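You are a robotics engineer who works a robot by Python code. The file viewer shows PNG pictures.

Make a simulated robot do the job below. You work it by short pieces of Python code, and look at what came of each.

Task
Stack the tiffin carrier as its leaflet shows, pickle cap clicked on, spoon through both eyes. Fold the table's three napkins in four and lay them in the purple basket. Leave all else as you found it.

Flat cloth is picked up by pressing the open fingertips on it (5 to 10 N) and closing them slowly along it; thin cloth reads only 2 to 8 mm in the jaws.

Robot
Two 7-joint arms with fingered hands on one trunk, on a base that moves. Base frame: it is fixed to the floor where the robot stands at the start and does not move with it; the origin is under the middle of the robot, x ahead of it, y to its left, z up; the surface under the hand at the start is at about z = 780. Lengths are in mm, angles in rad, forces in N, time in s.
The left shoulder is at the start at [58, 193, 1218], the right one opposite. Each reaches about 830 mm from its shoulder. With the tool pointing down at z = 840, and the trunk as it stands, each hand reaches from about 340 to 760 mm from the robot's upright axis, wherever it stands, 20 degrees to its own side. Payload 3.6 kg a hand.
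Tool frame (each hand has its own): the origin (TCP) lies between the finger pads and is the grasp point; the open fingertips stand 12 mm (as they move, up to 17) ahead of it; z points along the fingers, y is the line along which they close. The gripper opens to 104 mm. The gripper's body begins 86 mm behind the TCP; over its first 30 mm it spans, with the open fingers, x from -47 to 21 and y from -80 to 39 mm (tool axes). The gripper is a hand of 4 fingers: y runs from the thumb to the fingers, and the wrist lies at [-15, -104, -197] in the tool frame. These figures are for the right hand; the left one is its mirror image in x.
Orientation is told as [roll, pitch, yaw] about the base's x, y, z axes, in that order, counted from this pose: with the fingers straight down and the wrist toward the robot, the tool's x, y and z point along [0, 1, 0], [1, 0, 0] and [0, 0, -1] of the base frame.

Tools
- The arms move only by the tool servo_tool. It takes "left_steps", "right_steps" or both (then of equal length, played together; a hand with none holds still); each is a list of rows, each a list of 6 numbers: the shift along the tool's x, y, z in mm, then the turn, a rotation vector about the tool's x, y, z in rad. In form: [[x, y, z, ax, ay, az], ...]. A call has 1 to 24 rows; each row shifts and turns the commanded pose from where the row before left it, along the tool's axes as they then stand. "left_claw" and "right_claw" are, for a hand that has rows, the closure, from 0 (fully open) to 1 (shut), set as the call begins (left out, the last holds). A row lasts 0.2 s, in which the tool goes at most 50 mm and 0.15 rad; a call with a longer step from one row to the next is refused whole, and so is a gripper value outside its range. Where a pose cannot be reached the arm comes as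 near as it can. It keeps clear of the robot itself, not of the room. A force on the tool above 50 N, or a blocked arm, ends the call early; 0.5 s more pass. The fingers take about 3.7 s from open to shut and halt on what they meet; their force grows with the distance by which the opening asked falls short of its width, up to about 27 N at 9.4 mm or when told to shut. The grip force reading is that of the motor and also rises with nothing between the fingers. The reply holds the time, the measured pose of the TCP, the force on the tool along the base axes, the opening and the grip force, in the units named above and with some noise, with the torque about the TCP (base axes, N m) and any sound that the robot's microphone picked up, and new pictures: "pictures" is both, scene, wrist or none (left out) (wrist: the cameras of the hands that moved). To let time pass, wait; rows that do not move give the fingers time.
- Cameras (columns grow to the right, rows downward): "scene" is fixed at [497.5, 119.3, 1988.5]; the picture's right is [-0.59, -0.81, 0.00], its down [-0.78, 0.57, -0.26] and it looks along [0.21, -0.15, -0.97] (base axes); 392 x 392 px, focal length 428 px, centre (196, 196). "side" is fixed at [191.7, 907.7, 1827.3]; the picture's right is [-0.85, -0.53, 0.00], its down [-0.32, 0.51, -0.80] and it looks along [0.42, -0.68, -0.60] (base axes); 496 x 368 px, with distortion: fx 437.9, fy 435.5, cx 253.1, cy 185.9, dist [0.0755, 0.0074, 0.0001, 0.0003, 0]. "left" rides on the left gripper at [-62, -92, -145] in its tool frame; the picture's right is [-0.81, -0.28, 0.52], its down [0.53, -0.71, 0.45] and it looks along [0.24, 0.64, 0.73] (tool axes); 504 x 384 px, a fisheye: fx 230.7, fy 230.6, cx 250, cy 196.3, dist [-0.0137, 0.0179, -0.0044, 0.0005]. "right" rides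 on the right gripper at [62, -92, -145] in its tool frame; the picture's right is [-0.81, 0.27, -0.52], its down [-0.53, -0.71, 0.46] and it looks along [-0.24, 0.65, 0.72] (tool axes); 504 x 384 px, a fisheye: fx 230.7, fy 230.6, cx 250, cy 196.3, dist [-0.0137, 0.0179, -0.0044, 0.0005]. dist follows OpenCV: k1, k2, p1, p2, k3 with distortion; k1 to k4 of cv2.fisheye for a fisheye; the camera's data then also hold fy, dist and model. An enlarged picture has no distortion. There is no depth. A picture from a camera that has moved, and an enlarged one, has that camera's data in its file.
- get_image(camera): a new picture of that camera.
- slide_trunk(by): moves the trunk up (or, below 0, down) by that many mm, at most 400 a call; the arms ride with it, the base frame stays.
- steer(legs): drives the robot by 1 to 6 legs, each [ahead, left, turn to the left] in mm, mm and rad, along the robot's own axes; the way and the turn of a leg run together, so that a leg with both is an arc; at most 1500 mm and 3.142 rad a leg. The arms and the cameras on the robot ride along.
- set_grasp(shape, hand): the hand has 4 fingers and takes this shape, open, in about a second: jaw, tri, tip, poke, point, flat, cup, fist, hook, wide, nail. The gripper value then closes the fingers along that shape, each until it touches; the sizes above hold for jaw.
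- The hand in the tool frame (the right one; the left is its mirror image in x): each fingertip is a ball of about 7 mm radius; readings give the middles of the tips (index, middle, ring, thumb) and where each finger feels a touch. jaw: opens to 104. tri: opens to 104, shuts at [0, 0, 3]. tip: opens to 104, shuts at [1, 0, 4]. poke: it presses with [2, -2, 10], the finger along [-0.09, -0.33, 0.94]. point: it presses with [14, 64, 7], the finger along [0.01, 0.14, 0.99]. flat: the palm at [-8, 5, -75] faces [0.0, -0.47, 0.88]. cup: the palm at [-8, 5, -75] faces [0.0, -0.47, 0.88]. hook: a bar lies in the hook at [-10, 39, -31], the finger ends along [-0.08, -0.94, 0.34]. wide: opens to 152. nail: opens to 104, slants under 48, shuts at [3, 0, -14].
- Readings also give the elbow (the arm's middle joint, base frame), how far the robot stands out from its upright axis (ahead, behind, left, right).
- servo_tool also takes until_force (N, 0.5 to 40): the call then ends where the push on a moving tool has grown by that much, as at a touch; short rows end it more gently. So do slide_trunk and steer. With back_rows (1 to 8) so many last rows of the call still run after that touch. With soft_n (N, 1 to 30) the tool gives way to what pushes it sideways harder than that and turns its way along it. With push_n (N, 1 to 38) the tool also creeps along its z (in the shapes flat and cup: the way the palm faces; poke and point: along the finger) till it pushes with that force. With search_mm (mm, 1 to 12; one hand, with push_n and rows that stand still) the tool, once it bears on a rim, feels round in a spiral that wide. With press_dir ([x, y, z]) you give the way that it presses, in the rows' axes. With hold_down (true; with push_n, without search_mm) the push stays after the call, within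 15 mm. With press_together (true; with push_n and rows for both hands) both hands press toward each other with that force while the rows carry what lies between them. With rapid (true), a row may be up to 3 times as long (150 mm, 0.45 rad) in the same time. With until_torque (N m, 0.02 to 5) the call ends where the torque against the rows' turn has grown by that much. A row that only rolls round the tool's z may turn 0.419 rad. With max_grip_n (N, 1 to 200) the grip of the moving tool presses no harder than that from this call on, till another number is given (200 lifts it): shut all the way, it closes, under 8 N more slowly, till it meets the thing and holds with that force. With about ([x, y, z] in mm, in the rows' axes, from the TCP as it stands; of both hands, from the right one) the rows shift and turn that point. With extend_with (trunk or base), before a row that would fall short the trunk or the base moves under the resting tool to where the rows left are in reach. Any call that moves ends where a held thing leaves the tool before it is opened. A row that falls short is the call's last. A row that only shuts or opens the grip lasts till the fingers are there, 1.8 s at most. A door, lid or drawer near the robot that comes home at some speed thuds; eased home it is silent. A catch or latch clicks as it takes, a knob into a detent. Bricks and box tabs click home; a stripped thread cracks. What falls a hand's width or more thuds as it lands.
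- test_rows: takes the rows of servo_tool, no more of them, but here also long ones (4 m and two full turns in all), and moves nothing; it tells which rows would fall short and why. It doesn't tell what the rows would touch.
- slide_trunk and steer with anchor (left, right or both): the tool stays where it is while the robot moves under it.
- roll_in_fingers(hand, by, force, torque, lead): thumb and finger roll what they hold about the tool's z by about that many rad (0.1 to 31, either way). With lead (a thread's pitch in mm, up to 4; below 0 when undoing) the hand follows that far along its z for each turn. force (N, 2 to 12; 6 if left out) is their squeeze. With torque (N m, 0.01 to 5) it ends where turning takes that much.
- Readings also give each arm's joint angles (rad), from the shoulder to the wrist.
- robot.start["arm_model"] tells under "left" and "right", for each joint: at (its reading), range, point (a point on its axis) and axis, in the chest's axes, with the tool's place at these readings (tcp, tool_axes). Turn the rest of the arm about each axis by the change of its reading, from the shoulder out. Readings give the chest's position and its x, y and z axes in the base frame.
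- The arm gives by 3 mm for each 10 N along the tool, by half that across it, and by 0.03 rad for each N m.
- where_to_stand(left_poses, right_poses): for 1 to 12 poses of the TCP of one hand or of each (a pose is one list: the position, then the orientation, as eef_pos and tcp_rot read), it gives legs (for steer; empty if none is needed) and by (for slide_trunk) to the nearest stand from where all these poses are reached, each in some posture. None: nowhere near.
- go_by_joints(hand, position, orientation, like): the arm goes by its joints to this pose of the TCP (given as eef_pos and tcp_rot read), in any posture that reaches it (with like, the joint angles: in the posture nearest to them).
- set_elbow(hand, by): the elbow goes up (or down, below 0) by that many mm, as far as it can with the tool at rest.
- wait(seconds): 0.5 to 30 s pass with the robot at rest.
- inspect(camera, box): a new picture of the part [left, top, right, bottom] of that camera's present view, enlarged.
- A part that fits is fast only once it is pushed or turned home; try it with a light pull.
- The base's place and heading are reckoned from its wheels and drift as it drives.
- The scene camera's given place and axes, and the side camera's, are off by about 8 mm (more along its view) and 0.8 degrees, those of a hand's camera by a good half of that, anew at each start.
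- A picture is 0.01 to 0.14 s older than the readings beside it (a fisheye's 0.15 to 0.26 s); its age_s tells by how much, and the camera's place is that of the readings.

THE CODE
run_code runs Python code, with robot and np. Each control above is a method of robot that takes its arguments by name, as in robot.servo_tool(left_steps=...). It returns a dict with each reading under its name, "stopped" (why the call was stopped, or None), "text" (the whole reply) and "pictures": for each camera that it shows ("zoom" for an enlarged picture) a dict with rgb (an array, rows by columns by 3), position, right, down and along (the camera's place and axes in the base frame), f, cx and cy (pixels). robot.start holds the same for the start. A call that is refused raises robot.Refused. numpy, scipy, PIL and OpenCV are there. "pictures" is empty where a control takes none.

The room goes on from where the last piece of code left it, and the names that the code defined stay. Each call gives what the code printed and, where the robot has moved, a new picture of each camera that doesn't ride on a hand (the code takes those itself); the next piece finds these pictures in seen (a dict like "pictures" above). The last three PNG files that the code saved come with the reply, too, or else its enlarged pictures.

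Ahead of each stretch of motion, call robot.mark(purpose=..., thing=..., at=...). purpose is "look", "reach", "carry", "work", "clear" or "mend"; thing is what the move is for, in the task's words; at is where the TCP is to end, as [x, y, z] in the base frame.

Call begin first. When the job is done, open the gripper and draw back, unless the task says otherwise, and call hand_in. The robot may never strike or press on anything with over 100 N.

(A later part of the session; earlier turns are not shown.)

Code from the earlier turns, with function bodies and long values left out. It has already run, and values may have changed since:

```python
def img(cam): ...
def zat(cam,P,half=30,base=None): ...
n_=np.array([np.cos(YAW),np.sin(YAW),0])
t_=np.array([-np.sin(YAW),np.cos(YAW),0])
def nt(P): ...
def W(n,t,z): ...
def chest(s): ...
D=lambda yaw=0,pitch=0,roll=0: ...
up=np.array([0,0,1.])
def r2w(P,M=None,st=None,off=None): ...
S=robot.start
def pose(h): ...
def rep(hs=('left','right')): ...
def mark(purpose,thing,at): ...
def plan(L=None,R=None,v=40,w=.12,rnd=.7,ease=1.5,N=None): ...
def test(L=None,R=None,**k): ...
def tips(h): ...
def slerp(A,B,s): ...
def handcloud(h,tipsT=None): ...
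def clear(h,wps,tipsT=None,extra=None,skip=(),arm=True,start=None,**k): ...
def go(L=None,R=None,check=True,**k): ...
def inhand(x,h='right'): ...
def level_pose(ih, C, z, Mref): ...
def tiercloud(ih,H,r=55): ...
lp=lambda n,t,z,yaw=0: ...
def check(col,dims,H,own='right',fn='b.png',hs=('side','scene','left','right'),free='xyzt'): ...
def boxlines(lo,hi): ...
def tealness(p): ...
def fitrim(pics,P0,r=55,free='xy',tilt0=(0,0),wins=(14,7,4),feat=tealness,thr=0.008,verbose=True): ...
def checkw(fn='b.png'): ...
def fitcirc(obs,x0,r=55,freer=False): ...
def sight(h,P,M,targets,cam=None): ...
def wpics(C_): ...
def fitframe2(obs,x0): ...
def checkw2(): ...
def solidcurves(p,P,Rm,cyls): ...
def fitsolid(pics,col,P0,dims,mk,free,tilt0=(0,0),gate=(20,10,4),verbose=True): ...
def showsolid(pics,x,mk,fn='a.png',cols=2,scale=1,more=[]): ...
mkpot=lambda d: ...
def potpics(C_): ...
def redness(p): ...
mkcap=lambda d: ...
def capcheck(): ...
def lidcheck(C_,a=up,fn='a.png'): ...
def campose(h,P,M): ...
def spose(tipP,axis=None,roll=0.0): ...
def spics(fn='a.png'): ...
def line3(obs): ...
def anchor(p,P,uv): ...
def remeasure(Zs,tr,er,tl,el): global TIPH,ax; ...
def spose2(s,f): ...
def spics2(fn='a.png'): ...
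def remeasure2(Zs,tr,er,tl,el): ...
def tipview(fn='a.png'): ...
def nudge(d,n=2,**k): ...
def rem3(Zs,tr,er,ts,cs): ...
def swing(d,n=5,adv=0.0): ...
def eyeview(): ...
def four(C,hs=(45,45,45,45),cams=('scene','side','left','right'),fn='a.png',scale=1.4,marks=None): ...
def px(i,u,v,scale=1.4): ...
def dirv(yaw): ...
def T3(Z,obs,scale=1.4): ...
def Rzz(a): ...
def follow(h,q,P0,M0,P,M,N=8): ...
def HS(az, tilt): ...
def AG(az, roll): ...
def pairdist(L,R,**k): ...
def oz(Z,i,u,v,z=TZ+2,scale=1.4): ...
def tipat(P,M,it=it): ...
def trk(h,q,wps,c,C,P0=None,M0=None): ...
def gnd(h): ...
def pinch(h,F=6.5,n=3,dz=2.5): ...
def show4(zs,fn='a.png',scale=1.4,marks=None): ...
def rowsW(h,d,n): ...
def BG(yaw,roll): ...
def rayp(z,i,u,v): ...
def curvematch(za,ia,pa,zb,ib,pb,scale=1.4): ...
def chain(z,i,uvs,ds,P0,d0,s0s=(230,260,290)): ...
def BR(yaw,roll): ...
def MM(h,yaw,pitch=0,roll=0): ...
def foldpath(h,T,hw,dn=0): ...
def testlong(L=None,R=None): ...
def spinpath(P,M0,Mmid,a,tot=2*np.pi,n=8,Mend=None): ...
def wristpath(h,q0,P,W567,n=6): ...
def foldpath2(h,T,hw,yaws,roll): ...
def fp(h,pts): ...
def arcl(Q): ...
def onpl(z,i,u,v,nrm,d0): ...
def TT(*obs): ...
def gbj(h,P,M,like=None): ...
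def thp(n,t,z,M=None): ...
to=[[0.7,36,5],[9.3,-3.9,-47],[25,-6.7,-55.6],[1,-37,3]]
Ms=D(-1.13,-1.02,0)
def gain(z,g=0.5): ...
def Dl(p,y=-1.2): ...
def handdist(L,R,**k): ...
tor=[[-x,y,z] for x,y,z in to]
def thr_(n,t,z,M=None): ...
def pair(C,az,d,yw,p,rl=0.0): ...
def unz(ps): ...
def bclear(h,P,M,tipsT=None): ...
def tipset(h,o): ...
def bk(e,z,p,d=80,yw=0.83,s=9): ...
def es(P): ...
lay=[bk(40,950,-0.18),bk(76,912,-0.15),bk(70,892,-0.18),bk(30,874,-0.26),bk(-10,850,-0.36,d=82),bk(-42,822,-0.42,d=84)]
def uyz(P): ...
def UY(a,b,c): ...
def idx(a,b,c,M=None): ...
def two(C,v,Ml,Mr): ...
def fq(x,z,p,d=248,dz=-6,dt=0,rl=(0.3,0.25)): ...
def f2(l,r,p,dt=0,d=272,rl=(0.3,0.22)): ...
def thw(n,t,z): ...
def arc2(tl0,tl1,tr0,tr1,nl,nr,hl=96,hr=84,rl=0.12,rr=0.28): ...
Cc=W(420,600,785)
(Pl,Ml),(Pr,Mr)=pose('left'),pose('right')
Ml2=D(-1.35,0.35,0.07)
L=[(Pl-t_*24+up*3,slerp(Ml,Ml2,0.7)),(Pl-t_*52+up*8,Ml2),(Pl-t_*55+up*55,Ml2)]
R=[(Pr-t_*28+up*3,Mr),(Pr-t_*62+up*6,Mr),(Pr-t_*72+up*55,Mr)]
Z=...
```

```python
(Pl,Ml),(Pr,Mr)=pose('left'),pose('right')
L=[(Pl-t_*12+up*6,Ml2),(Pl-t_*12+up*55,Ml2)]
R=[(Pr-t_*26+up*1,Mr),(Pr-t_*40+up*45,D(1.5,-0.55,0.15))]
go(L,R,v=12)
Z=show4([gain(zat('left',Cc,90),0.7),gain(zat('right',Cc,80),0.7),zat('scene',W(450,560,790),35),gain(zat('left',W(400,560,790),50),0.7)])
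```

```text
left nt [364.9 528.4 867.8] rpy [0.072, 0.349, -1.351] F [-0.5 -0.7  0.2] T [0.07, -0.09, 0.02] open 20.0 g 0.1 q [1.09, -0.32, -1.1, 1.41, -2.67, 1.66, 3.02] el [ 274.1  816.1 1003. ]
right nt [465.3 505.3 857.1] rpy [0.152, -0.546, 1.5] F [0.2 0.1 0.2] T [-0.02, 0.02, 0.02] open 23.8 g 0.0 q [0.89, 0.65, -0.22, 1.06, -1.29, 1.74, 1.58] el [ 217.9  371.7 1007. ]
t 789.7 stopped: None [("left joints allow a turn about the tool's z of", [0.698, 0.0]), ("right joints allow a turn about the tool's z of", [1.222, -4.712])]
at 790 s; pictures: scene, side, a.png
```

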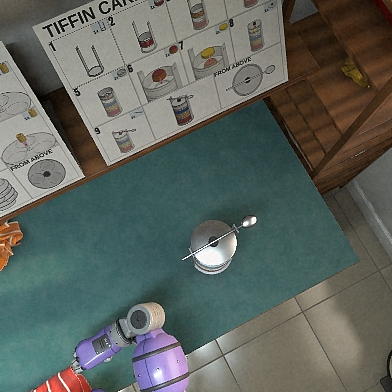

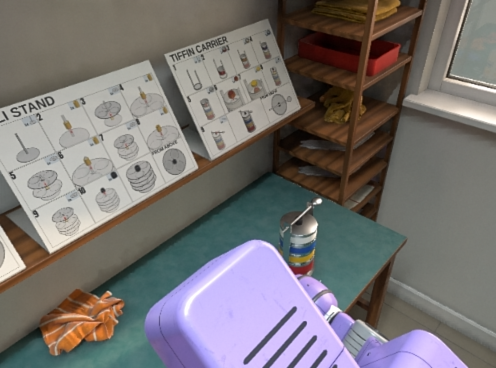

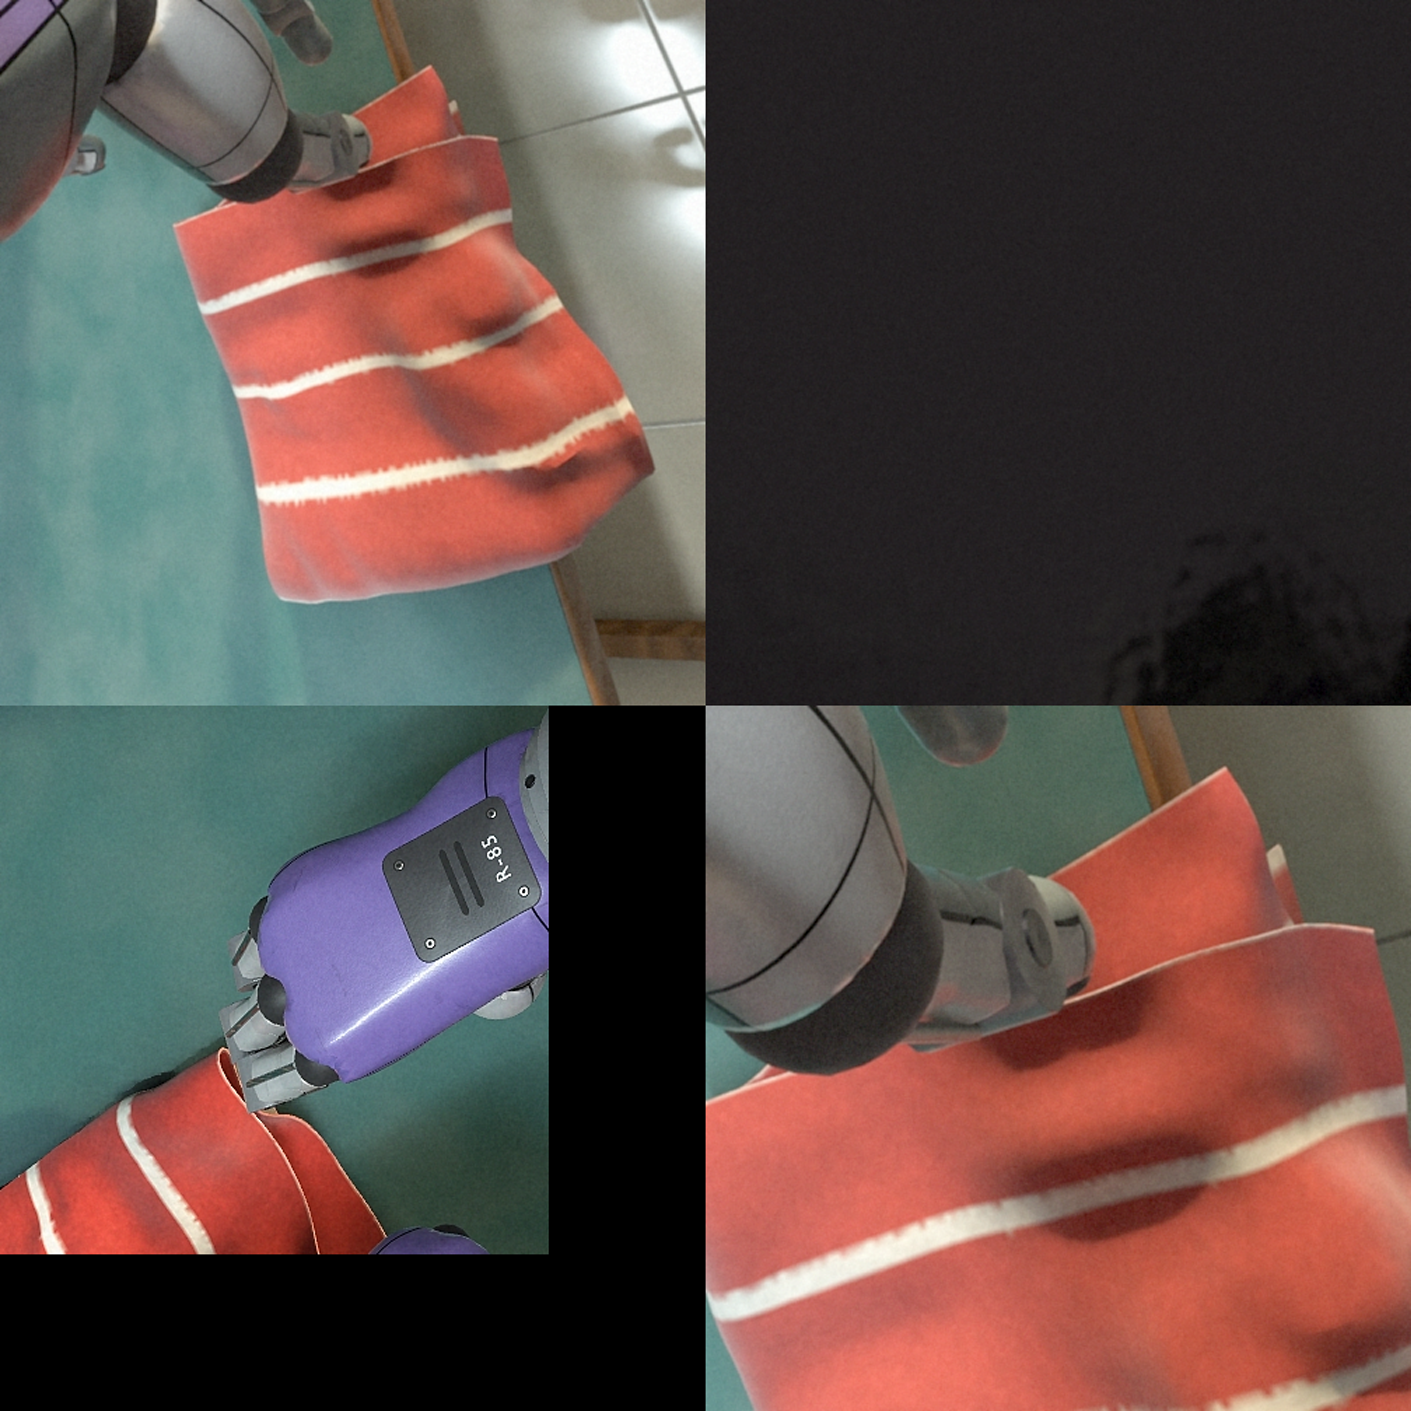

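```python
L=[(W(355,640,885),D(-1.25,-0.25,0)),(W(345,735,835),D(-1.15,-0.85,0)),thp(352,765,738)]
R=[(W(400,480,845),D(1.3,-0.8,0.05)),thr_(352,485,738)]
test(L,R); handdist(L,R); clear('left',L,tipsT=to); clear('right',R,tipsT=tor)
c_,C_=r2w(*chest(S))
liftp=[pair(W(352,625,784),0,108,1.13,-1.02),pair(W(390,625,865),0.0,100,0.98,-0.68),pair(W(430,630,920),0,96,0.85,-0.42),pair(W(450,640,1005),0,94,0.8,-0.2)]
a,b=bk(35,1010,-0.2); sh=W(157,874,0)-W(10,748,0)
Lx,Rx=unz(liftp+[((a[0]-sh,a[1]),(b[0]-sh,b[1])) for a,b in [bk(35,1010,-0.2)]+lay])
testlong(L+Lx,[R[0]]+R+Rx)
for h,x in (('left',L+Lx),('right',R+Rx)): trk(h,np.array(S[h+'_joint angles']),[(str(i),P,M) for i,(P,M) in enumerate(x)],c_,C_)
```

```text
14 rows every row is in reach
left fingertips at the last pose, as now bent (base frame): [[478.0, 670.0, 784.0], [472.0, 726.0, 792.0], [485.0, 738.0, 794.0], [473.0, 689.0, 754.0]]
right fingertips at the last pose, as now bent (base frame): [[441.0, 449.0, 785.0], [416.0, 399.0, 792.0], [425.0, 382.0, 794.0], [429.0, 431.0, 753.0]]
hand gap [43, 46, 53, 71, 96, 115, 131, 146, 162, 176, 191, 200, 204, 206]
left 14 rows; clearances {'table': (11, 13, 16)} max q4 2.17 ikerr 0.0
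right 8 rows; clearances {'table': (-8, 5, 24)} max q4 1.27 ikerr 0.0
every row is in reach
left 0 0.0 [0.63, 0.22, -0.77, 2.15, -2.52, 1.26, 2.86] el [160. 990. 922.] wr [ 322.  787. 1050.]
left 1 0.0 [0.12, 0.47, -0.4, 1.95, -1.29, 0.64, 1.53] el [  17. 1070.  939.] wr [270. 939. 887.]
left 2 0.0 [0.16, 0.26, -0.25, 1.5, -0.99, 0.99, 1.05] el [  25. 1012.  917.] wr [277. 957. 785.]
left 3 0.0 [0.16, 0.16, -0.36, 1.56, -1.09, 0.86, 1.07] el [ 21. 980. 912.] wr [271. 887. 798.]
left 4 0.0 [0.18, 0.15, -0.41, 2.09, -2.25, 0.73, 2.3] el [ 29. 975. 910.] wr [288. 854. 953.]
left 5 0.0 [0.38, -0.09, -0.39, 2.21, -2.77, 1.25, 2.7] el [ 91. 900. 908.] wr [ 325.  820. 1058.]
left 6 4.9 [0.79, -0.15, -0.42, 2.2, -2.84, 1.78, 2.98] el [212. 882. 944.] wr [ 364.  802. 1177.]
left 7 9.0 [0.67, 0.1, 0.33, 2.47, -2.78, 1.94, 2.98] el [179. 981. 927.] wr [ 307. 1025. 1183.]
left 8 0.0 [0.5, 0.06, 0.33, 2.39, -2.8, 1.71, 2.9] el [129. 967. 911.] wr [ 314. 1028. 1125.]
left 9 0.0 [0.51, 0.08, 0.36, 2.21, -2.78, 1.59, 2.84] el [131. 976. 913.] wr [ 346. 1051. 1091.]
left 10 0.0 [0.44, 0.05, 0.36, 2.21, -2.78, 1.48, 2.8] el [109. 966. 908.] wr [ 337. 1048. 1067.]
left 11 0.0 [0.26, -0.05, 0.35, 2.31, -2.77, 1.31, 2.75] el [ 51. 934. 906.] wr [ 293. 1023. 1038.]
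left 12 0.0 [0.04, -0.14, 0.31, 2.34, -2.72, 1.03, 2.65] el [-15. 904. 920.] wr [247. 998. 998.]
left 13 0.0 [-0.13, -0.18, 0.25, 2.3, -2.65, 0.79, 2.55] el [-61. 890. 939.] wr [214. 978. 960.]
right 0 0.0 [0.4, 0.65, 0.14, 1.29, -1.05, 1.6, 1.45] el [101. 362. 973.] wr [367. 268. 907.]
right 1 0.0 [0.27, 0.45, 0.24, 1.07, -0.96, 1.62, 1.1] el [ 63. 413. 939.] wr [277. 293. 785.]
right 2 0.0 [0.15, 0.34, 0.21, 1.37, -1.01, 1.45, 1.18] el [ 25. 445. 929.] wr [270. 363. 798.]
right 3 0.0 [0.03, 0.49, 0.2, 1.99, -1.39, 0.99, 1.83] el [ -1. 402. 955.] wr [288. 396. 953.]
right 4 0.0 [0.24, 0.63, 0.09, 2.22, -1.91, 1.03, 2.58] el [ 60. 369. 966.] wr [ 325.  440. 1057.]
right 5 0.0 [0.7, 0.54, 0.0, 2.29, -2.1, 1.6, 2.98] el [179. 394. 971.] wr [ 362.  481. 1177.]
right 6 0.0 [1.31, -0.15, -0.63, 1.37, -2.12, 1.48, 2.53] el [ 327.  620. 1046.] wr [ 513.  794. 1182.]
right 7 0.0 [1.24, -0.15, -0.67, 1.28, -2.15, 1.38, 2.43] el [ 314.  620. 1028.] wr [ 517.  801. 1125.]
right 8 0.0 [1.31, -0.25, -0.68, 0.95, -2.15, 1.26, 2.28] el [ 321.  650. 1052.] wr [ 544.  831. 1091.]
right 9 0.0 [1.26, -0.23, -0.68, 0.97, -2.14, 1.23, 2.23] el [ 313.  643. 1037.] wr [ 539.  821. 1067.]
right 10 0.0 [1.08, -0.11, -0.66, 1.23, -2.12, 1.23, 2.24] el [283. 607. 991.] wr [ 509.  781. 1038.]
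right 11 0.0 [0.91, -0.01, -0.62, 1.39, -2.04, 1.19, 2.16] el [245. 574. 957.] wr [480. 738. 998.]
right 12 0.0 [0.79, 0.06, -0.59, 1.45, -1.97, 1.15, 2.05] el [213. 553. 938.] wr [457. 707. 959.]
at 790 s; pictures: scene, side
```

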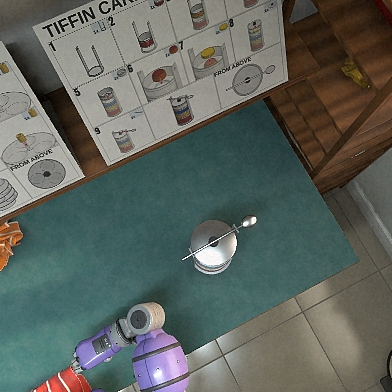

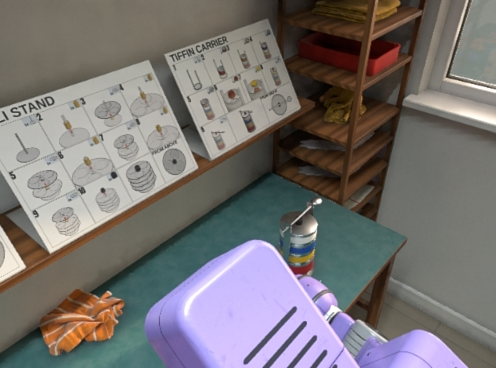

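```python
R=[(W(395,480,850),D(1.3,-0.8,0.05)),(W(355,490,815),D(1.18,-0.97,0)),thr_(350,485,738)]
clear('right',R,tipsT=tor)
mark('reach','red napkin',W(355,680,783))
go(L,R,lc=1-68/104,rc=1-68/104,v=26,w=0.11)
Z=show4([gain(zat('left',W(350,640,765),70),0.65),gain(zat('right',W(350,610,765),75),0.65),gain(zat('left',W(350,690,765),40),0.65),gain(zat('right',W(350,550,765),45),0.65)])
```

```text
right 8 rows; clearances {'table': (9, 5, 24)} max q4 1.33 ikerr 0.0
left nt [358.1 749.6 771.8] rpy [-0.007, -1.021, -1.121] F [ 0.5  1.5 -0.5] T [-0.08, -0.02, -0.19] open 69.8 g 0.0 q [0.17, 0.31, -0.31, 1.5, -0.91, 0.94, 1.01] el [  42.9 1027.9  920. ]
right nt [357.1 500.8 771. ] rpy [-0.002, -1.024, 1.127] F [0.1 0.2 0.2] T [-0.03, 0.02, 0.0] open 68.8 g 0.1 q [0.26, 0.45, 0.23, 1.08, -0.95, 1.62, 1.09] el [ 64.7 415.3 939. ]
t 793.4 stopped: None [("left joints allow a turn about the tool's z of", [3.316, -2.793]), ("right joints allow a turn about the tool's z of", [5.236, -6.283])]
at 793 s; pictures: scene, side, a.png
```

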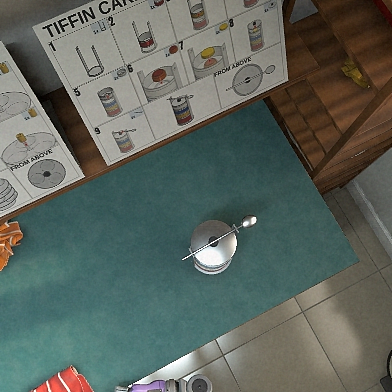

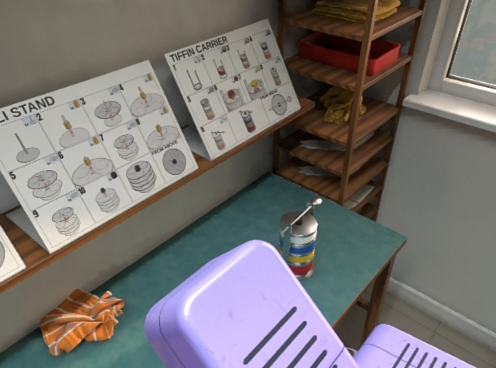

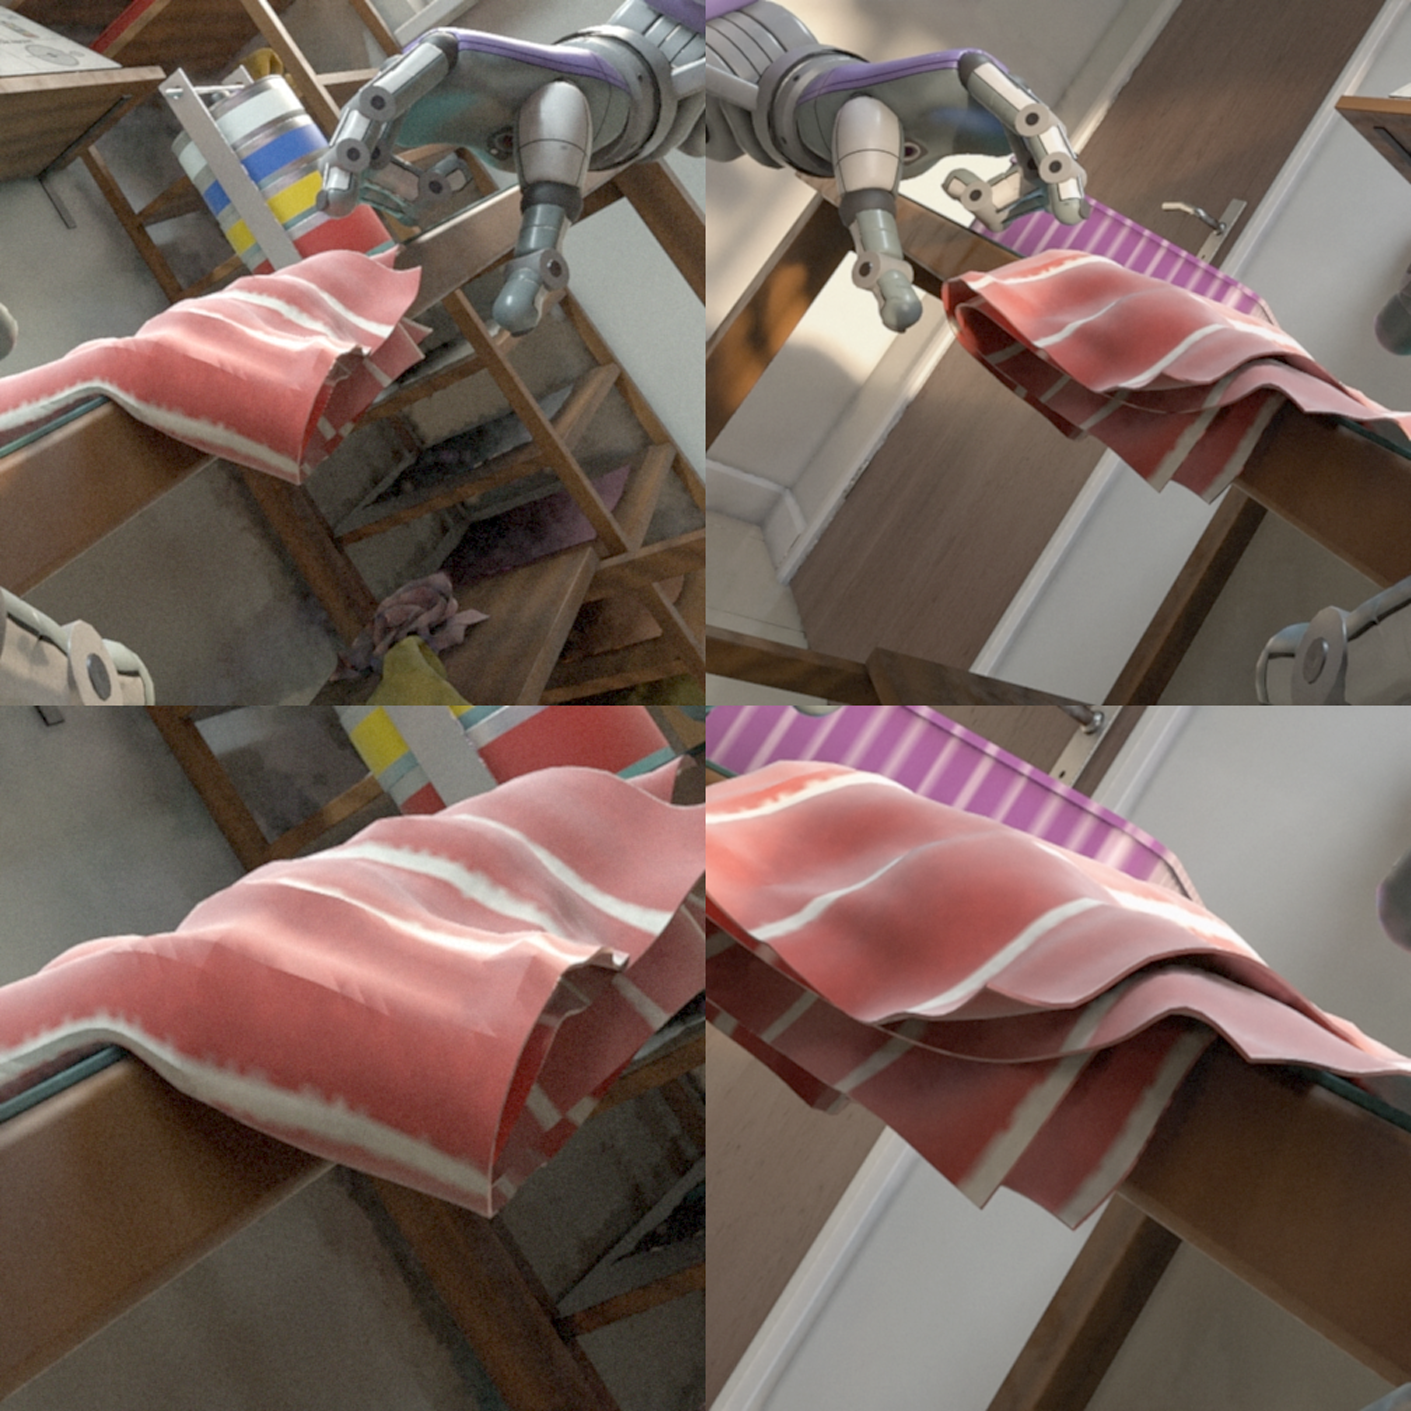

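```python
print('left fold'); T3(Z,{0:(300,484),1:(947,322)}); T3(Z,{0:(332,368),1:(958,281)}); T3(Z,{0:(365,352),1:(1040,345)})
print('right corners'); T3(Z,{0:(432,330),1:(1210,503)}); T3(Z,{0:(423,355),1:(1160,492)}); T3(Z,{0:(398,247),1:(1305,412)}); T3(Z,{0:(420,268),1:(1162,370)})
print('mid'); T3(Z,{0:(385,385),1:(1085,428)})
for n0 in (350,358,365): print(n0,[nt(onpl(Z[1],1,u,v,n_,W(n0,0,0)@n_)).round().tolist() for u,v in [(1210,503),(1160,492),(1078,440),(1000,375)]])
for t0 in (690,700): print(t0,[nt(onpl(Z[0],0,u,v,t_,W(0,t0,0)@t_)).round().tolist() for u,v in [(300,484),(215,457),(130,420)]])
```

```text
left fold
[340.9 695.  741.1] [1.3, 1.3]
[329.  675.4 757.3] [0.2, 0.2]
[342.4 627.6 754.1] [0.2, 0.2]
right corners
[357.6 540.6 744.9] [0.1, 0.1]
[357.5 559.3 740. ] [0.3, 0.3]
[356.6 526.8 774.9] [1.1, 1.1]
[341.  562.3 765.8] [0.1, 0.1]
mid
[354.9 601.6 741.2] [0.2, 0.2]
350 [[350.0, 531.0, 746.0], [350.0, 549.0, 741.0], [350.0, 593.0, 738.0], [350.0, 655.0, 738.0]]
358 [[358.0, 541.0, 745.0], [358.0, 560.0, 740.0], [358.0, 606.0, 737.0], [358.0, 672.0, 737.0]]
365 [[365.0, 549.0, 744.0], [365.0, 569.0, 738.0], [365.0, 618.0, 735.0], [365.0, 687.0, 735.0]]
690 [[344.0, 690.0, 739.0], [360.0, 690.0, 753.0], [376.0, 690.0, 771.0]]
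700 [[337.0, 700.0, 741.0], [353.0, 700.0, 754.0], [368.0, 700.0, 771.0]]
at 793 s; pictures: none, as the robot has not moved
```

```python
Mxr=D(1.1,-0.96,0); tr=582; tl=675
thWr=np.array([-1,-58.,2.5]); toWr=[[-0.7,57,3],[-9.3,-3.9,-47],[-25,-6.7,-55.6],[-1,-58,2.5]]
Rw=[(W(*p)-Mxr@thWr,Mxr) for p in [(355,515,722),(373,tr-12,716),(378,tr,716),(378,tr,725),(372,tr,734),(364,tr,741),(356,tr,750),(350,tr,759),(348,tr,769)]]
clear('right',Rw,tipsT=toWr,v=12); test(R=Rw,v=12); print(nt(Rw[2][0]+Mxr@np.array(toWr[0])))
def gap(Pl,Ml,tl_,Pr,Mr,tr_):
    ha,hb=handcloud('left',tl_),handcloud('right',tr_); A=ha[:,:3]@Ml.T+Pl; B=hb[:,:3]@Mr.T+Pr
    return int((np.linalg.norm(A[:,None]-B[None],axis=2)-ha[:,3,None]-hb[None,:,3]).min())
print('R vs waiting L',[gap(*pose('left'),None,P,M,toWr) for P,M in Rw])
thM=np.array([1,-48.,2.7])
Lw=[(W(*p)-Ms@thM,Ms) for p in [(362,tl+50,736),(370,tl,734),(364,tl,742),(356,tl,750),(349,tl,759),(346,tl,769)]]
clear('left',Lw,tipsT=tipset('left',82),v=12); print(nt(Lw[1][0]+Ms@np.array([0.7,48,4])))
print('L vs closed R',[gap(P,M,tipset('left',82),W(351,tr,783),Mxr,tipset('right',0)) for P,M in Lw])
```

```text
right 17 rows; clearances {'table': (1, 9, 8)} max q4 1.66 ikerr 0.0
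17 rows every row is in reach
right fingertips at the last pose, as now bent (base frame): [[469.0, 566.0, 849.0], [436.0, 508.0, 842.0], [445.0, 491.0, 844.0], [441.0, 528.0, 782.0]]
[407.8 641.3 809.9]
R vs waiting L [135, 85, 76, 77, 76, 76, 77, 81, 86]
left 14 rows; clearances {'table': (4, 9, 26)} max q4 1.66 ikerr 0.0
[391.6 628.4 815.1]
L vs closed R [80, 42, 41, 41, 41, 43]
at 793 s; pictures: scene, side
```

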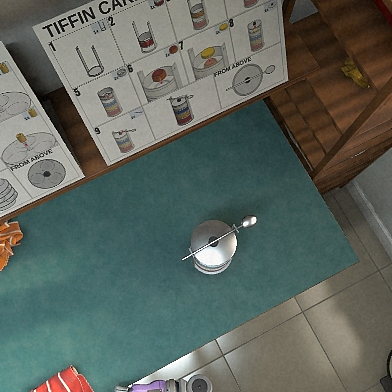

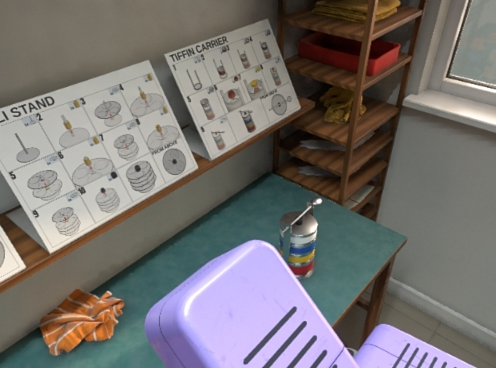

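```python
mark('reach','red napkin',W(351,tr,783))
go(R=[(W(352,492,722)-Mxr@thWr,Mxr)],rc=0.02,N=6,show=False)
go(R=Rw,v=11,show=False); rep(['right']); print(nt(tips('right')[3]),S['right_fingertips'])
Z=show4([gain(zat('left',W(350,590,770),40),0.65),gain(zat('right',W(345,590,770),65),0.65)])
```

```text
right nt [360.9 610.3 818. ] rpy [-0.002, -0.956, 1.102] F [-0.   0.1  0.3] T [-0.03, 0.03, -0.02] open 97.8 g 0.0 q [0.06, 0.31, 0.17, 1.66, -1.11, 1.25, 1.35] el [  4.8 456.8 930. ]
t 798.6 stopped: None [("right joints allow a turn about the tool's z of", [1.047, -3.665])]
[346.6 580.3 768. ] [[0.4, 55.2, 2.4], [-8.8, -3.5, -46.9], [-24.6, -6.8, -55.4], [-0.8, -60.0, 1.7]]
at 799 s; pictures: scene, side, a.png
```

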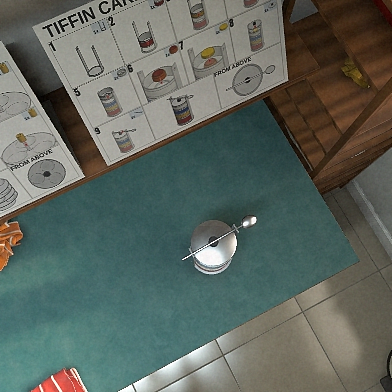

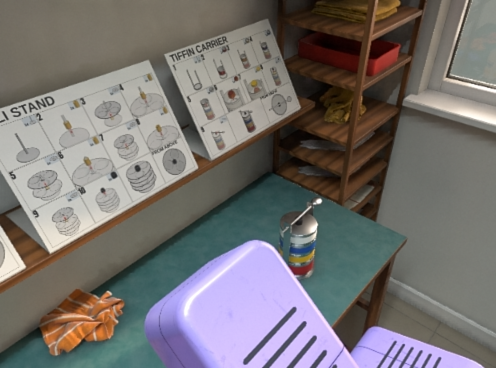

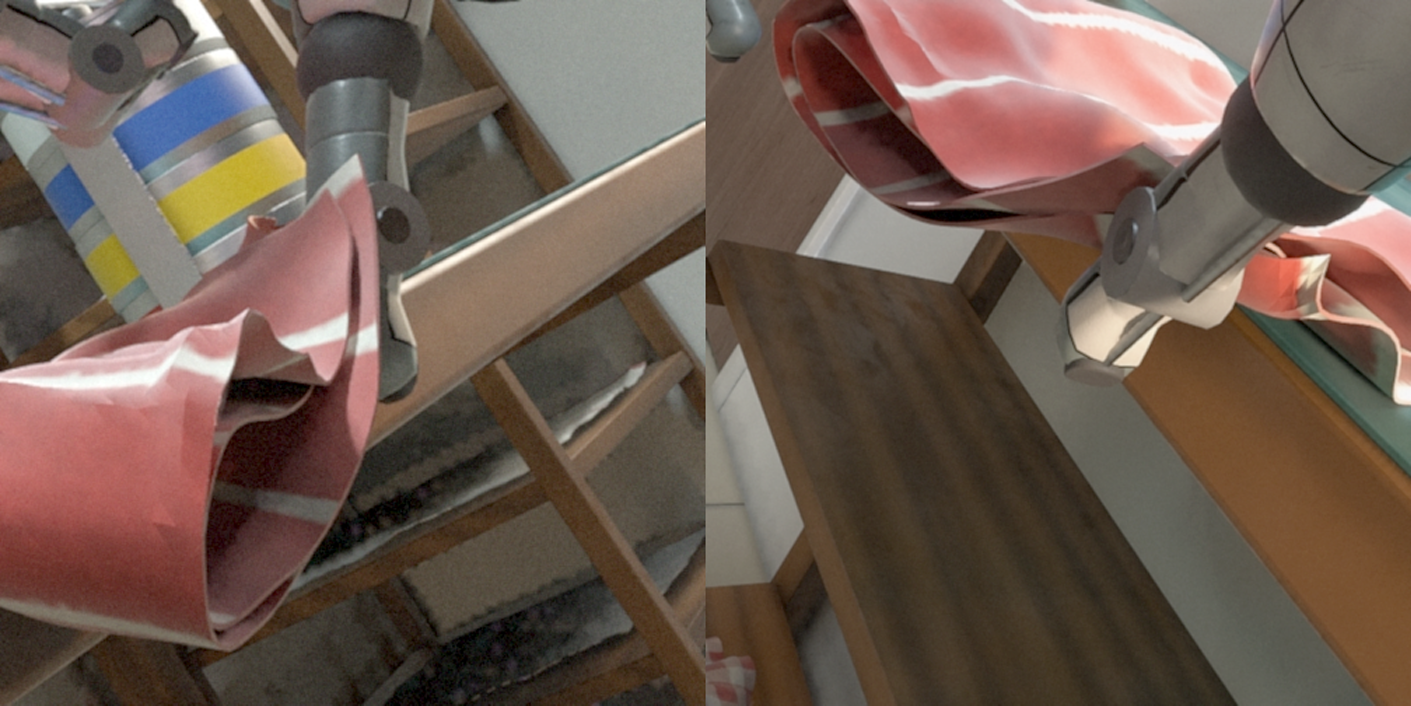

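```python
Z=show4([gain(zat('left',W(345,585,780),22),0.6),gain(zat('right',W(350,585,778),45),0.6),gain(zat('left',W(345,630,770),45),0.6),gain(zat('right',W(375,560,785),45),0.6)],marks=[tips('right')[3]])
```

```text
at 799 s; pictures: a.png
```

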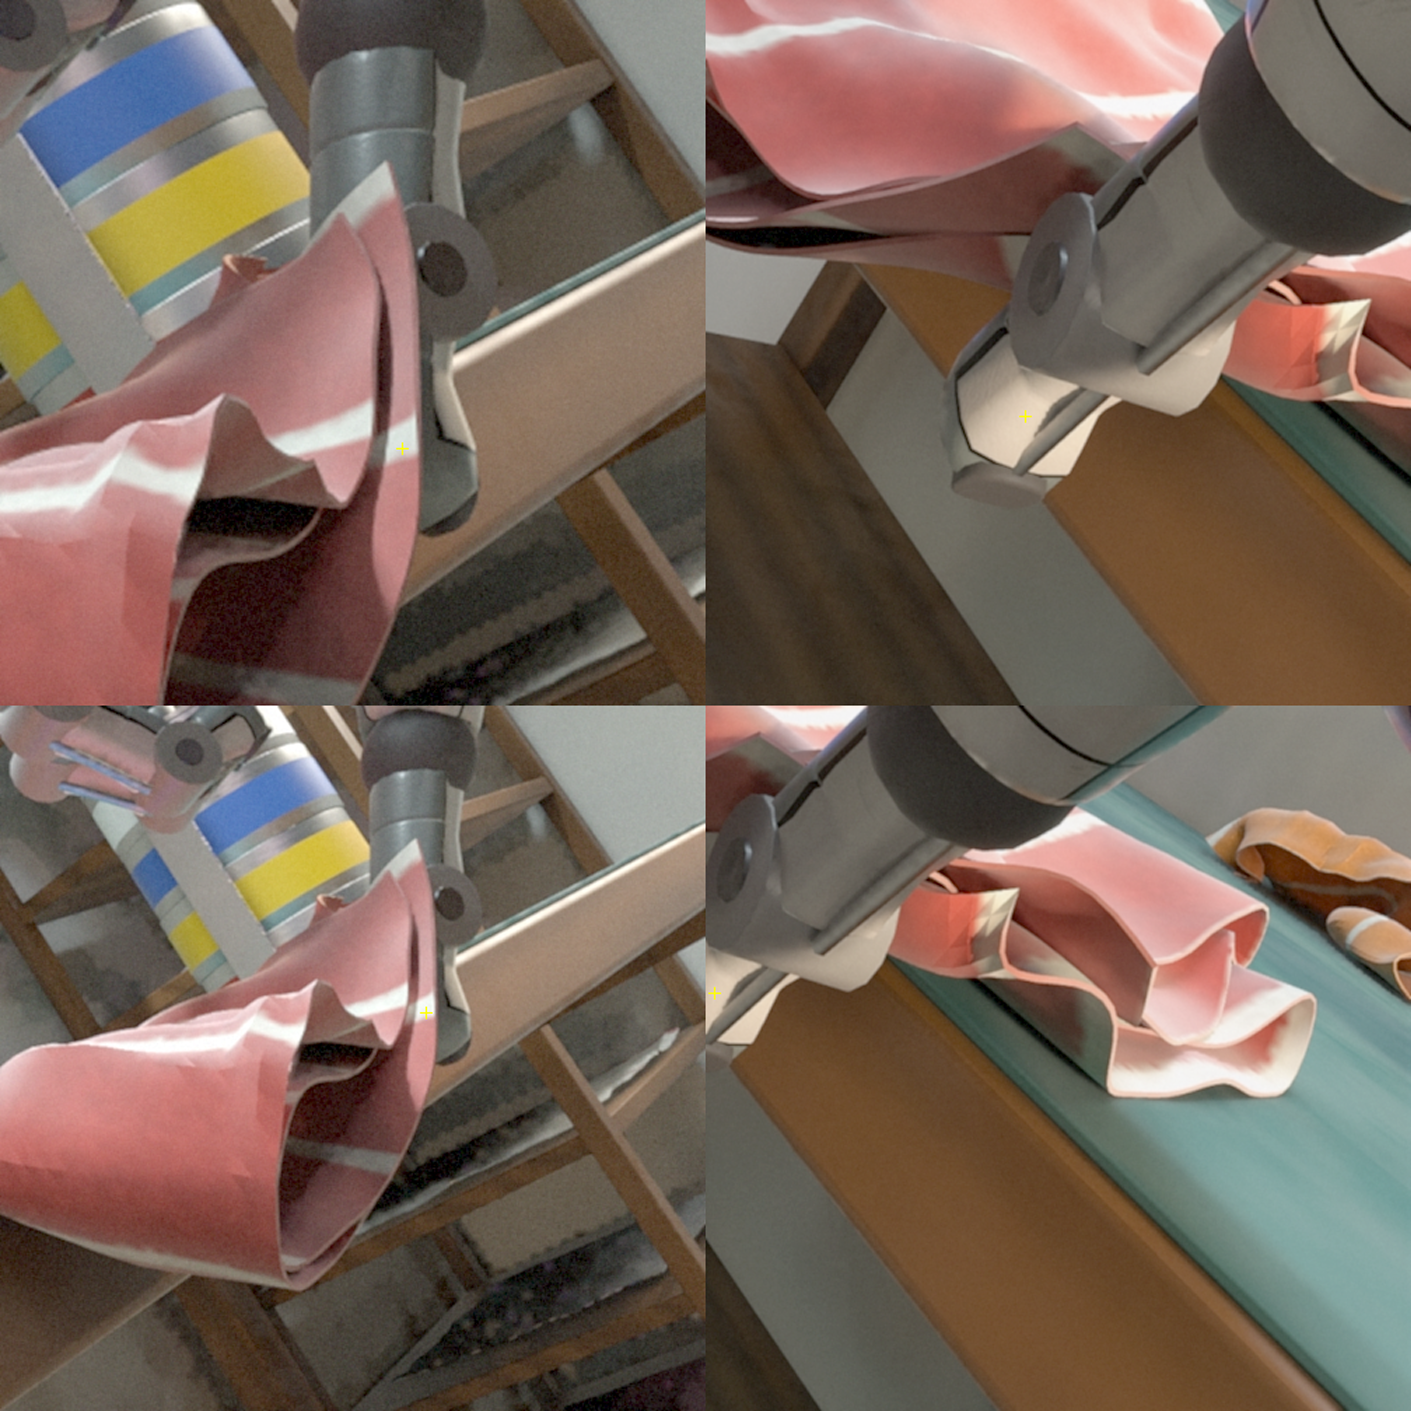

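```python
print(nt(Z[1]['position']))
for t0 in (575,585,595): print(t0,[nt(onpl(Z[1],1,u,v,t_,W(0,t0,0)@t_)).round().tolist() for u,v in [(1015,237),(1010,290)]])
for t0 in (545,555): print(t0,[nt(onpl(Z[1],1,u,v,t_,W(0,t0,0)@t_)).round().tolist() for u,v in [(1368,300),(1358,392),(1230,378)]])
for t0 in (610,620,630): print(t0,[nt(onpl(Z[1],1,u,v,t_,W(0,t0,0)@t_)).round().tolist() for u,v in [(760,252),(800,215)]])
T3(Z,{0:(387,163),1:(1078,123)}); T3(Z,{0:(412,435),1:(800,218)})
```

```text
[216.2 483.6 824.4]
575 [[324.0, 575.0, 788.0], [327.0, 575.0, 783.0]]
585 [[336.0, 585.0, 784.0], [340.0, 585.0, 779.0]]
595 [[348.0, 595.0, 780.0], [352.0, 595.0, 774.0]]
545 [[332.0, 545.0, 803.0], [338.0, 545.0, 796.0], [319.0, 545.0, 794.0]]
555 [[351.0, 555.0, 800.0], [358.0, 555.0, 791.0], [336.0, 555.0, 789.0]]
610 [[328.0, 610.0, 765.0], [330.0, 610.0, 770.0]]
620 [[337.0, 620.0, 760.0], [340.0, 620.0, 766.0]]
630 [[346.0, 630.0, 755.0], [349.0, 630.0, 761.0]]
[329.7 580.2 798. ] [1.0, 1.0]
[332.2 611.6 768.9] [0.0, 0.0]
at 799 s; pictures: none, as the robot has not moved
```

```python
th_now=np.array([-0.8,-60,1.7])
Rw2=[(W(*p)-Mxr@th_now,Mxr) for p in [(349,582,760),(359,595,760),(361,596,769)]]
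clear('right',Rw2,v=8)
go(R=Rw2,v=8,show=False)
Za=[gain(zat('left',W(345,595,780),25),0.6),gain(zat('right',W(350,595,778),50),0.6)]
go(R=[(W(360,596,783),Mxr)],rc=1.0,N=18,ease=0.5,max_grip_n=15); print(S['right_fingertips'])
Z=show4(Za+[gain(zat('left',W(345,630,770),45),0.6),gain(zat('right',W(350,615,778),60),0.6)])
```

```text
right 6 rows; clearances {'table': (2, 5, 24)} max q4 1.66 ikerr 0.0
right nt [359.9 596.3 783.8] rpy [-0.0, -0.965, 1.096] F [-0.   0.2  0.3] T [-0.05, 0.03, -0.03] open 71.0 g 0.0 q [0.11, 0.32, 0.17, 1.49, -1.07, 1.31, 1.22] el [ 18.1 455.8 928. ]
t 804.4 stopped: None [("right joints allow a turn about the tool's z of", [1.222, -3.665])]
[[-0.1, 55.5, 4.2], [-9.0, -3.1, -47.5], [-24.6, -6.8, -55.4], [-0.2, -27.5, 3.1]]
at 805 s; pictures: scene, side, a.png
```

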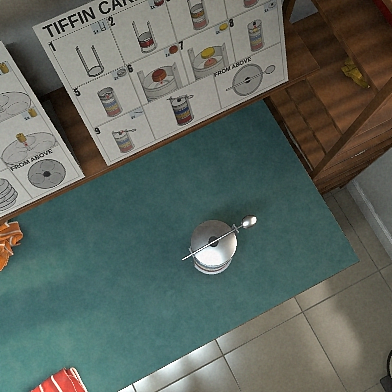

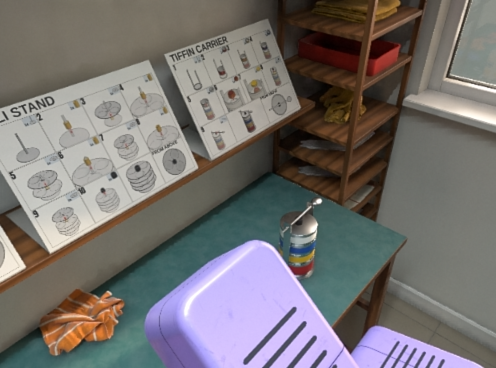

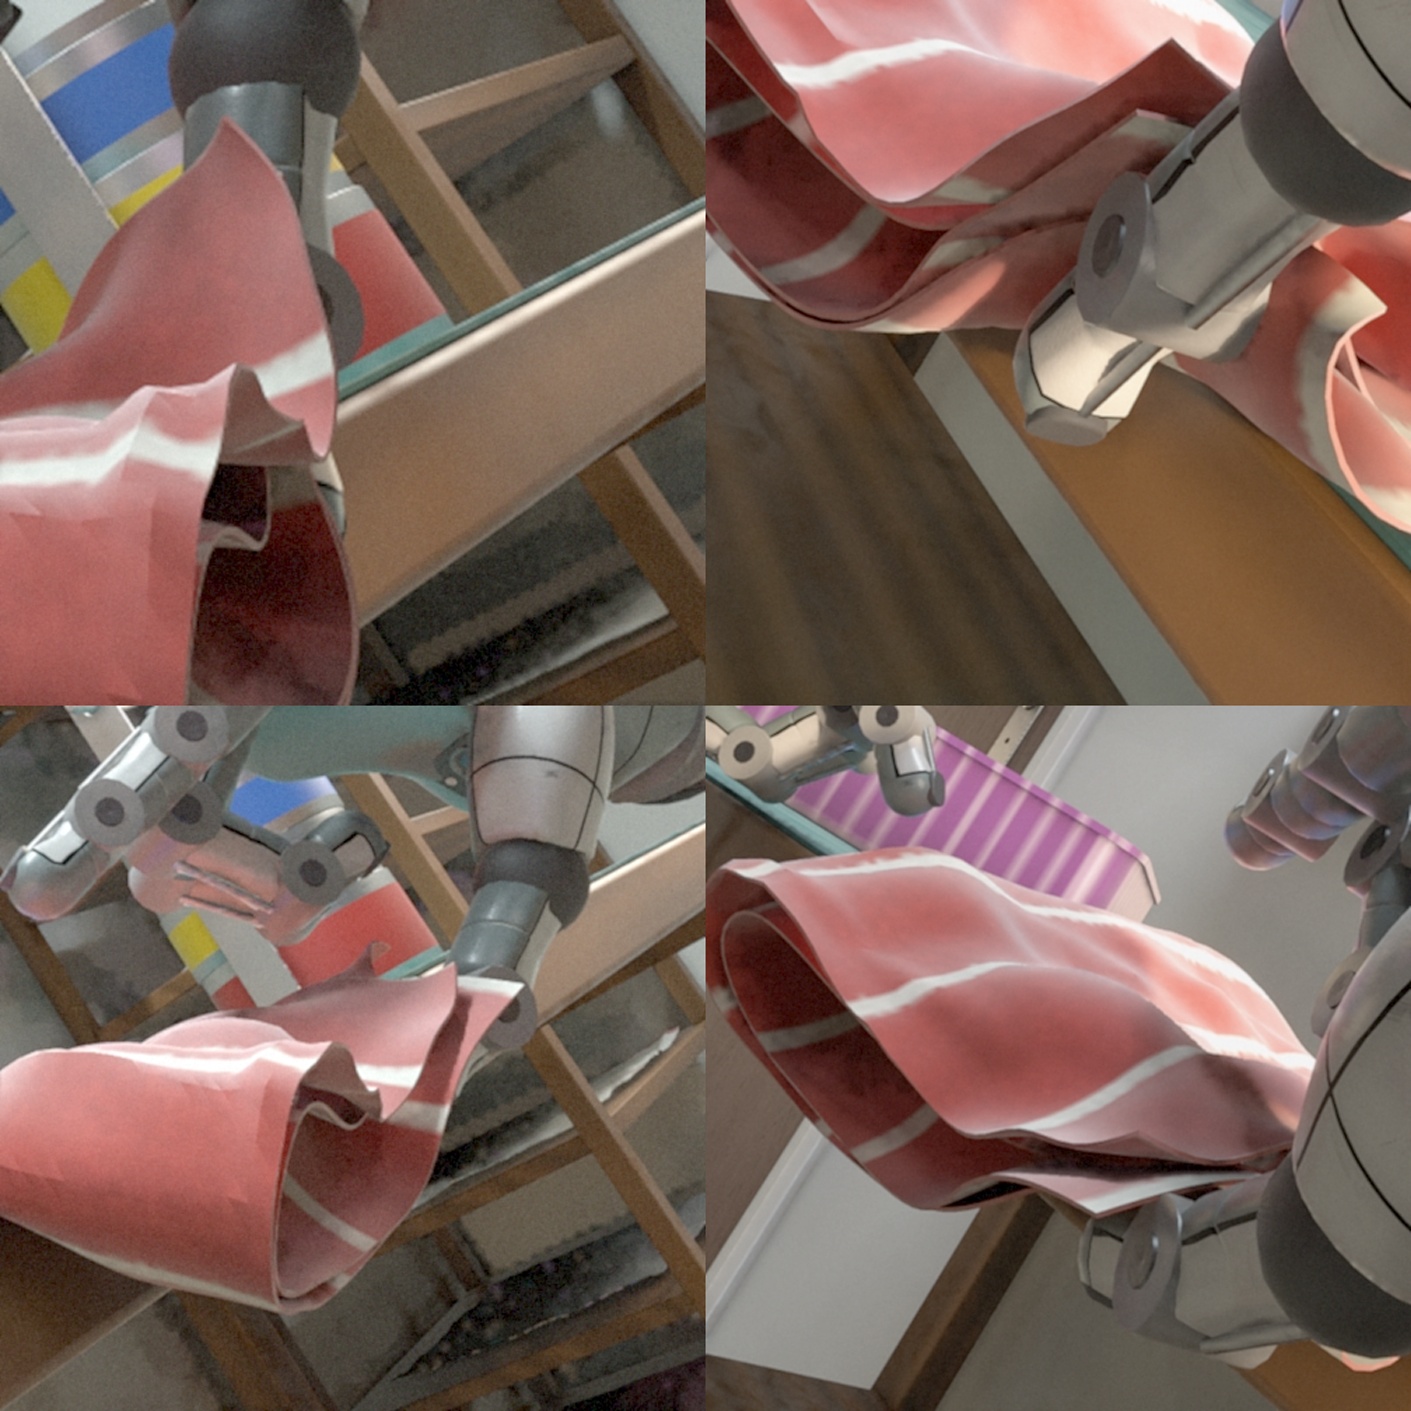

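```python
import inspect as _i
print(S['stopped'])
from PIL import Image
a=img('right'); b=img('left')
print(type(a))
A=a['rgb'] if isinstance(a,dict) else a
B=b['rgb'] if isinstance(b,dict) else b
Image.fromarray(np.hstack([B,A]).astype('uint8')).resize((2016,768)).save('a.png')
print(tips('right'),tips('left'))
```

```text
None
<class 'dict'>
[[465.6 564.3 827.1]
 [428.4 497.5 808.3]
 [436.  481.4 809.8]
 [437.5 525.1 759.4]] [[472.9 663.5 804.2]
 [462.2 730.6 792.9]
 [475.7 743.3 794.2]
 [461.3 706.5 733.9]]
at 807 s; pictures: none, as the robot has not moved
```

View a.png

```text
The path a.png is not an absolute path, it should start with `/`. Maybe you meant /a.png?
```

```python
import os
print(os.getcwd())
Image.fromarray(np.hstack([B,A]).astype('uint8')).resize((2016,768)).save('b.png')
```

```text
/workdir/runs/start0
at 807 s; pictures: none, as the robot has not moved
```

```python
P=W(360,596,790)
Z=[zat('right',P,80),zat('left',P,110),zat('side',P,120),zat('left',W(360,700,775),90)]
show4(Z)
print([nt(p) for p in tips('right')])
```

```text
[array([376. , 627.5, 827.1]), array([349.3, 555.9, 808.3]), array([359.2, 541.2, 809.8]), array([354.1, 584.6, 759.4])]
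at 809 s; pictures: a.png
```

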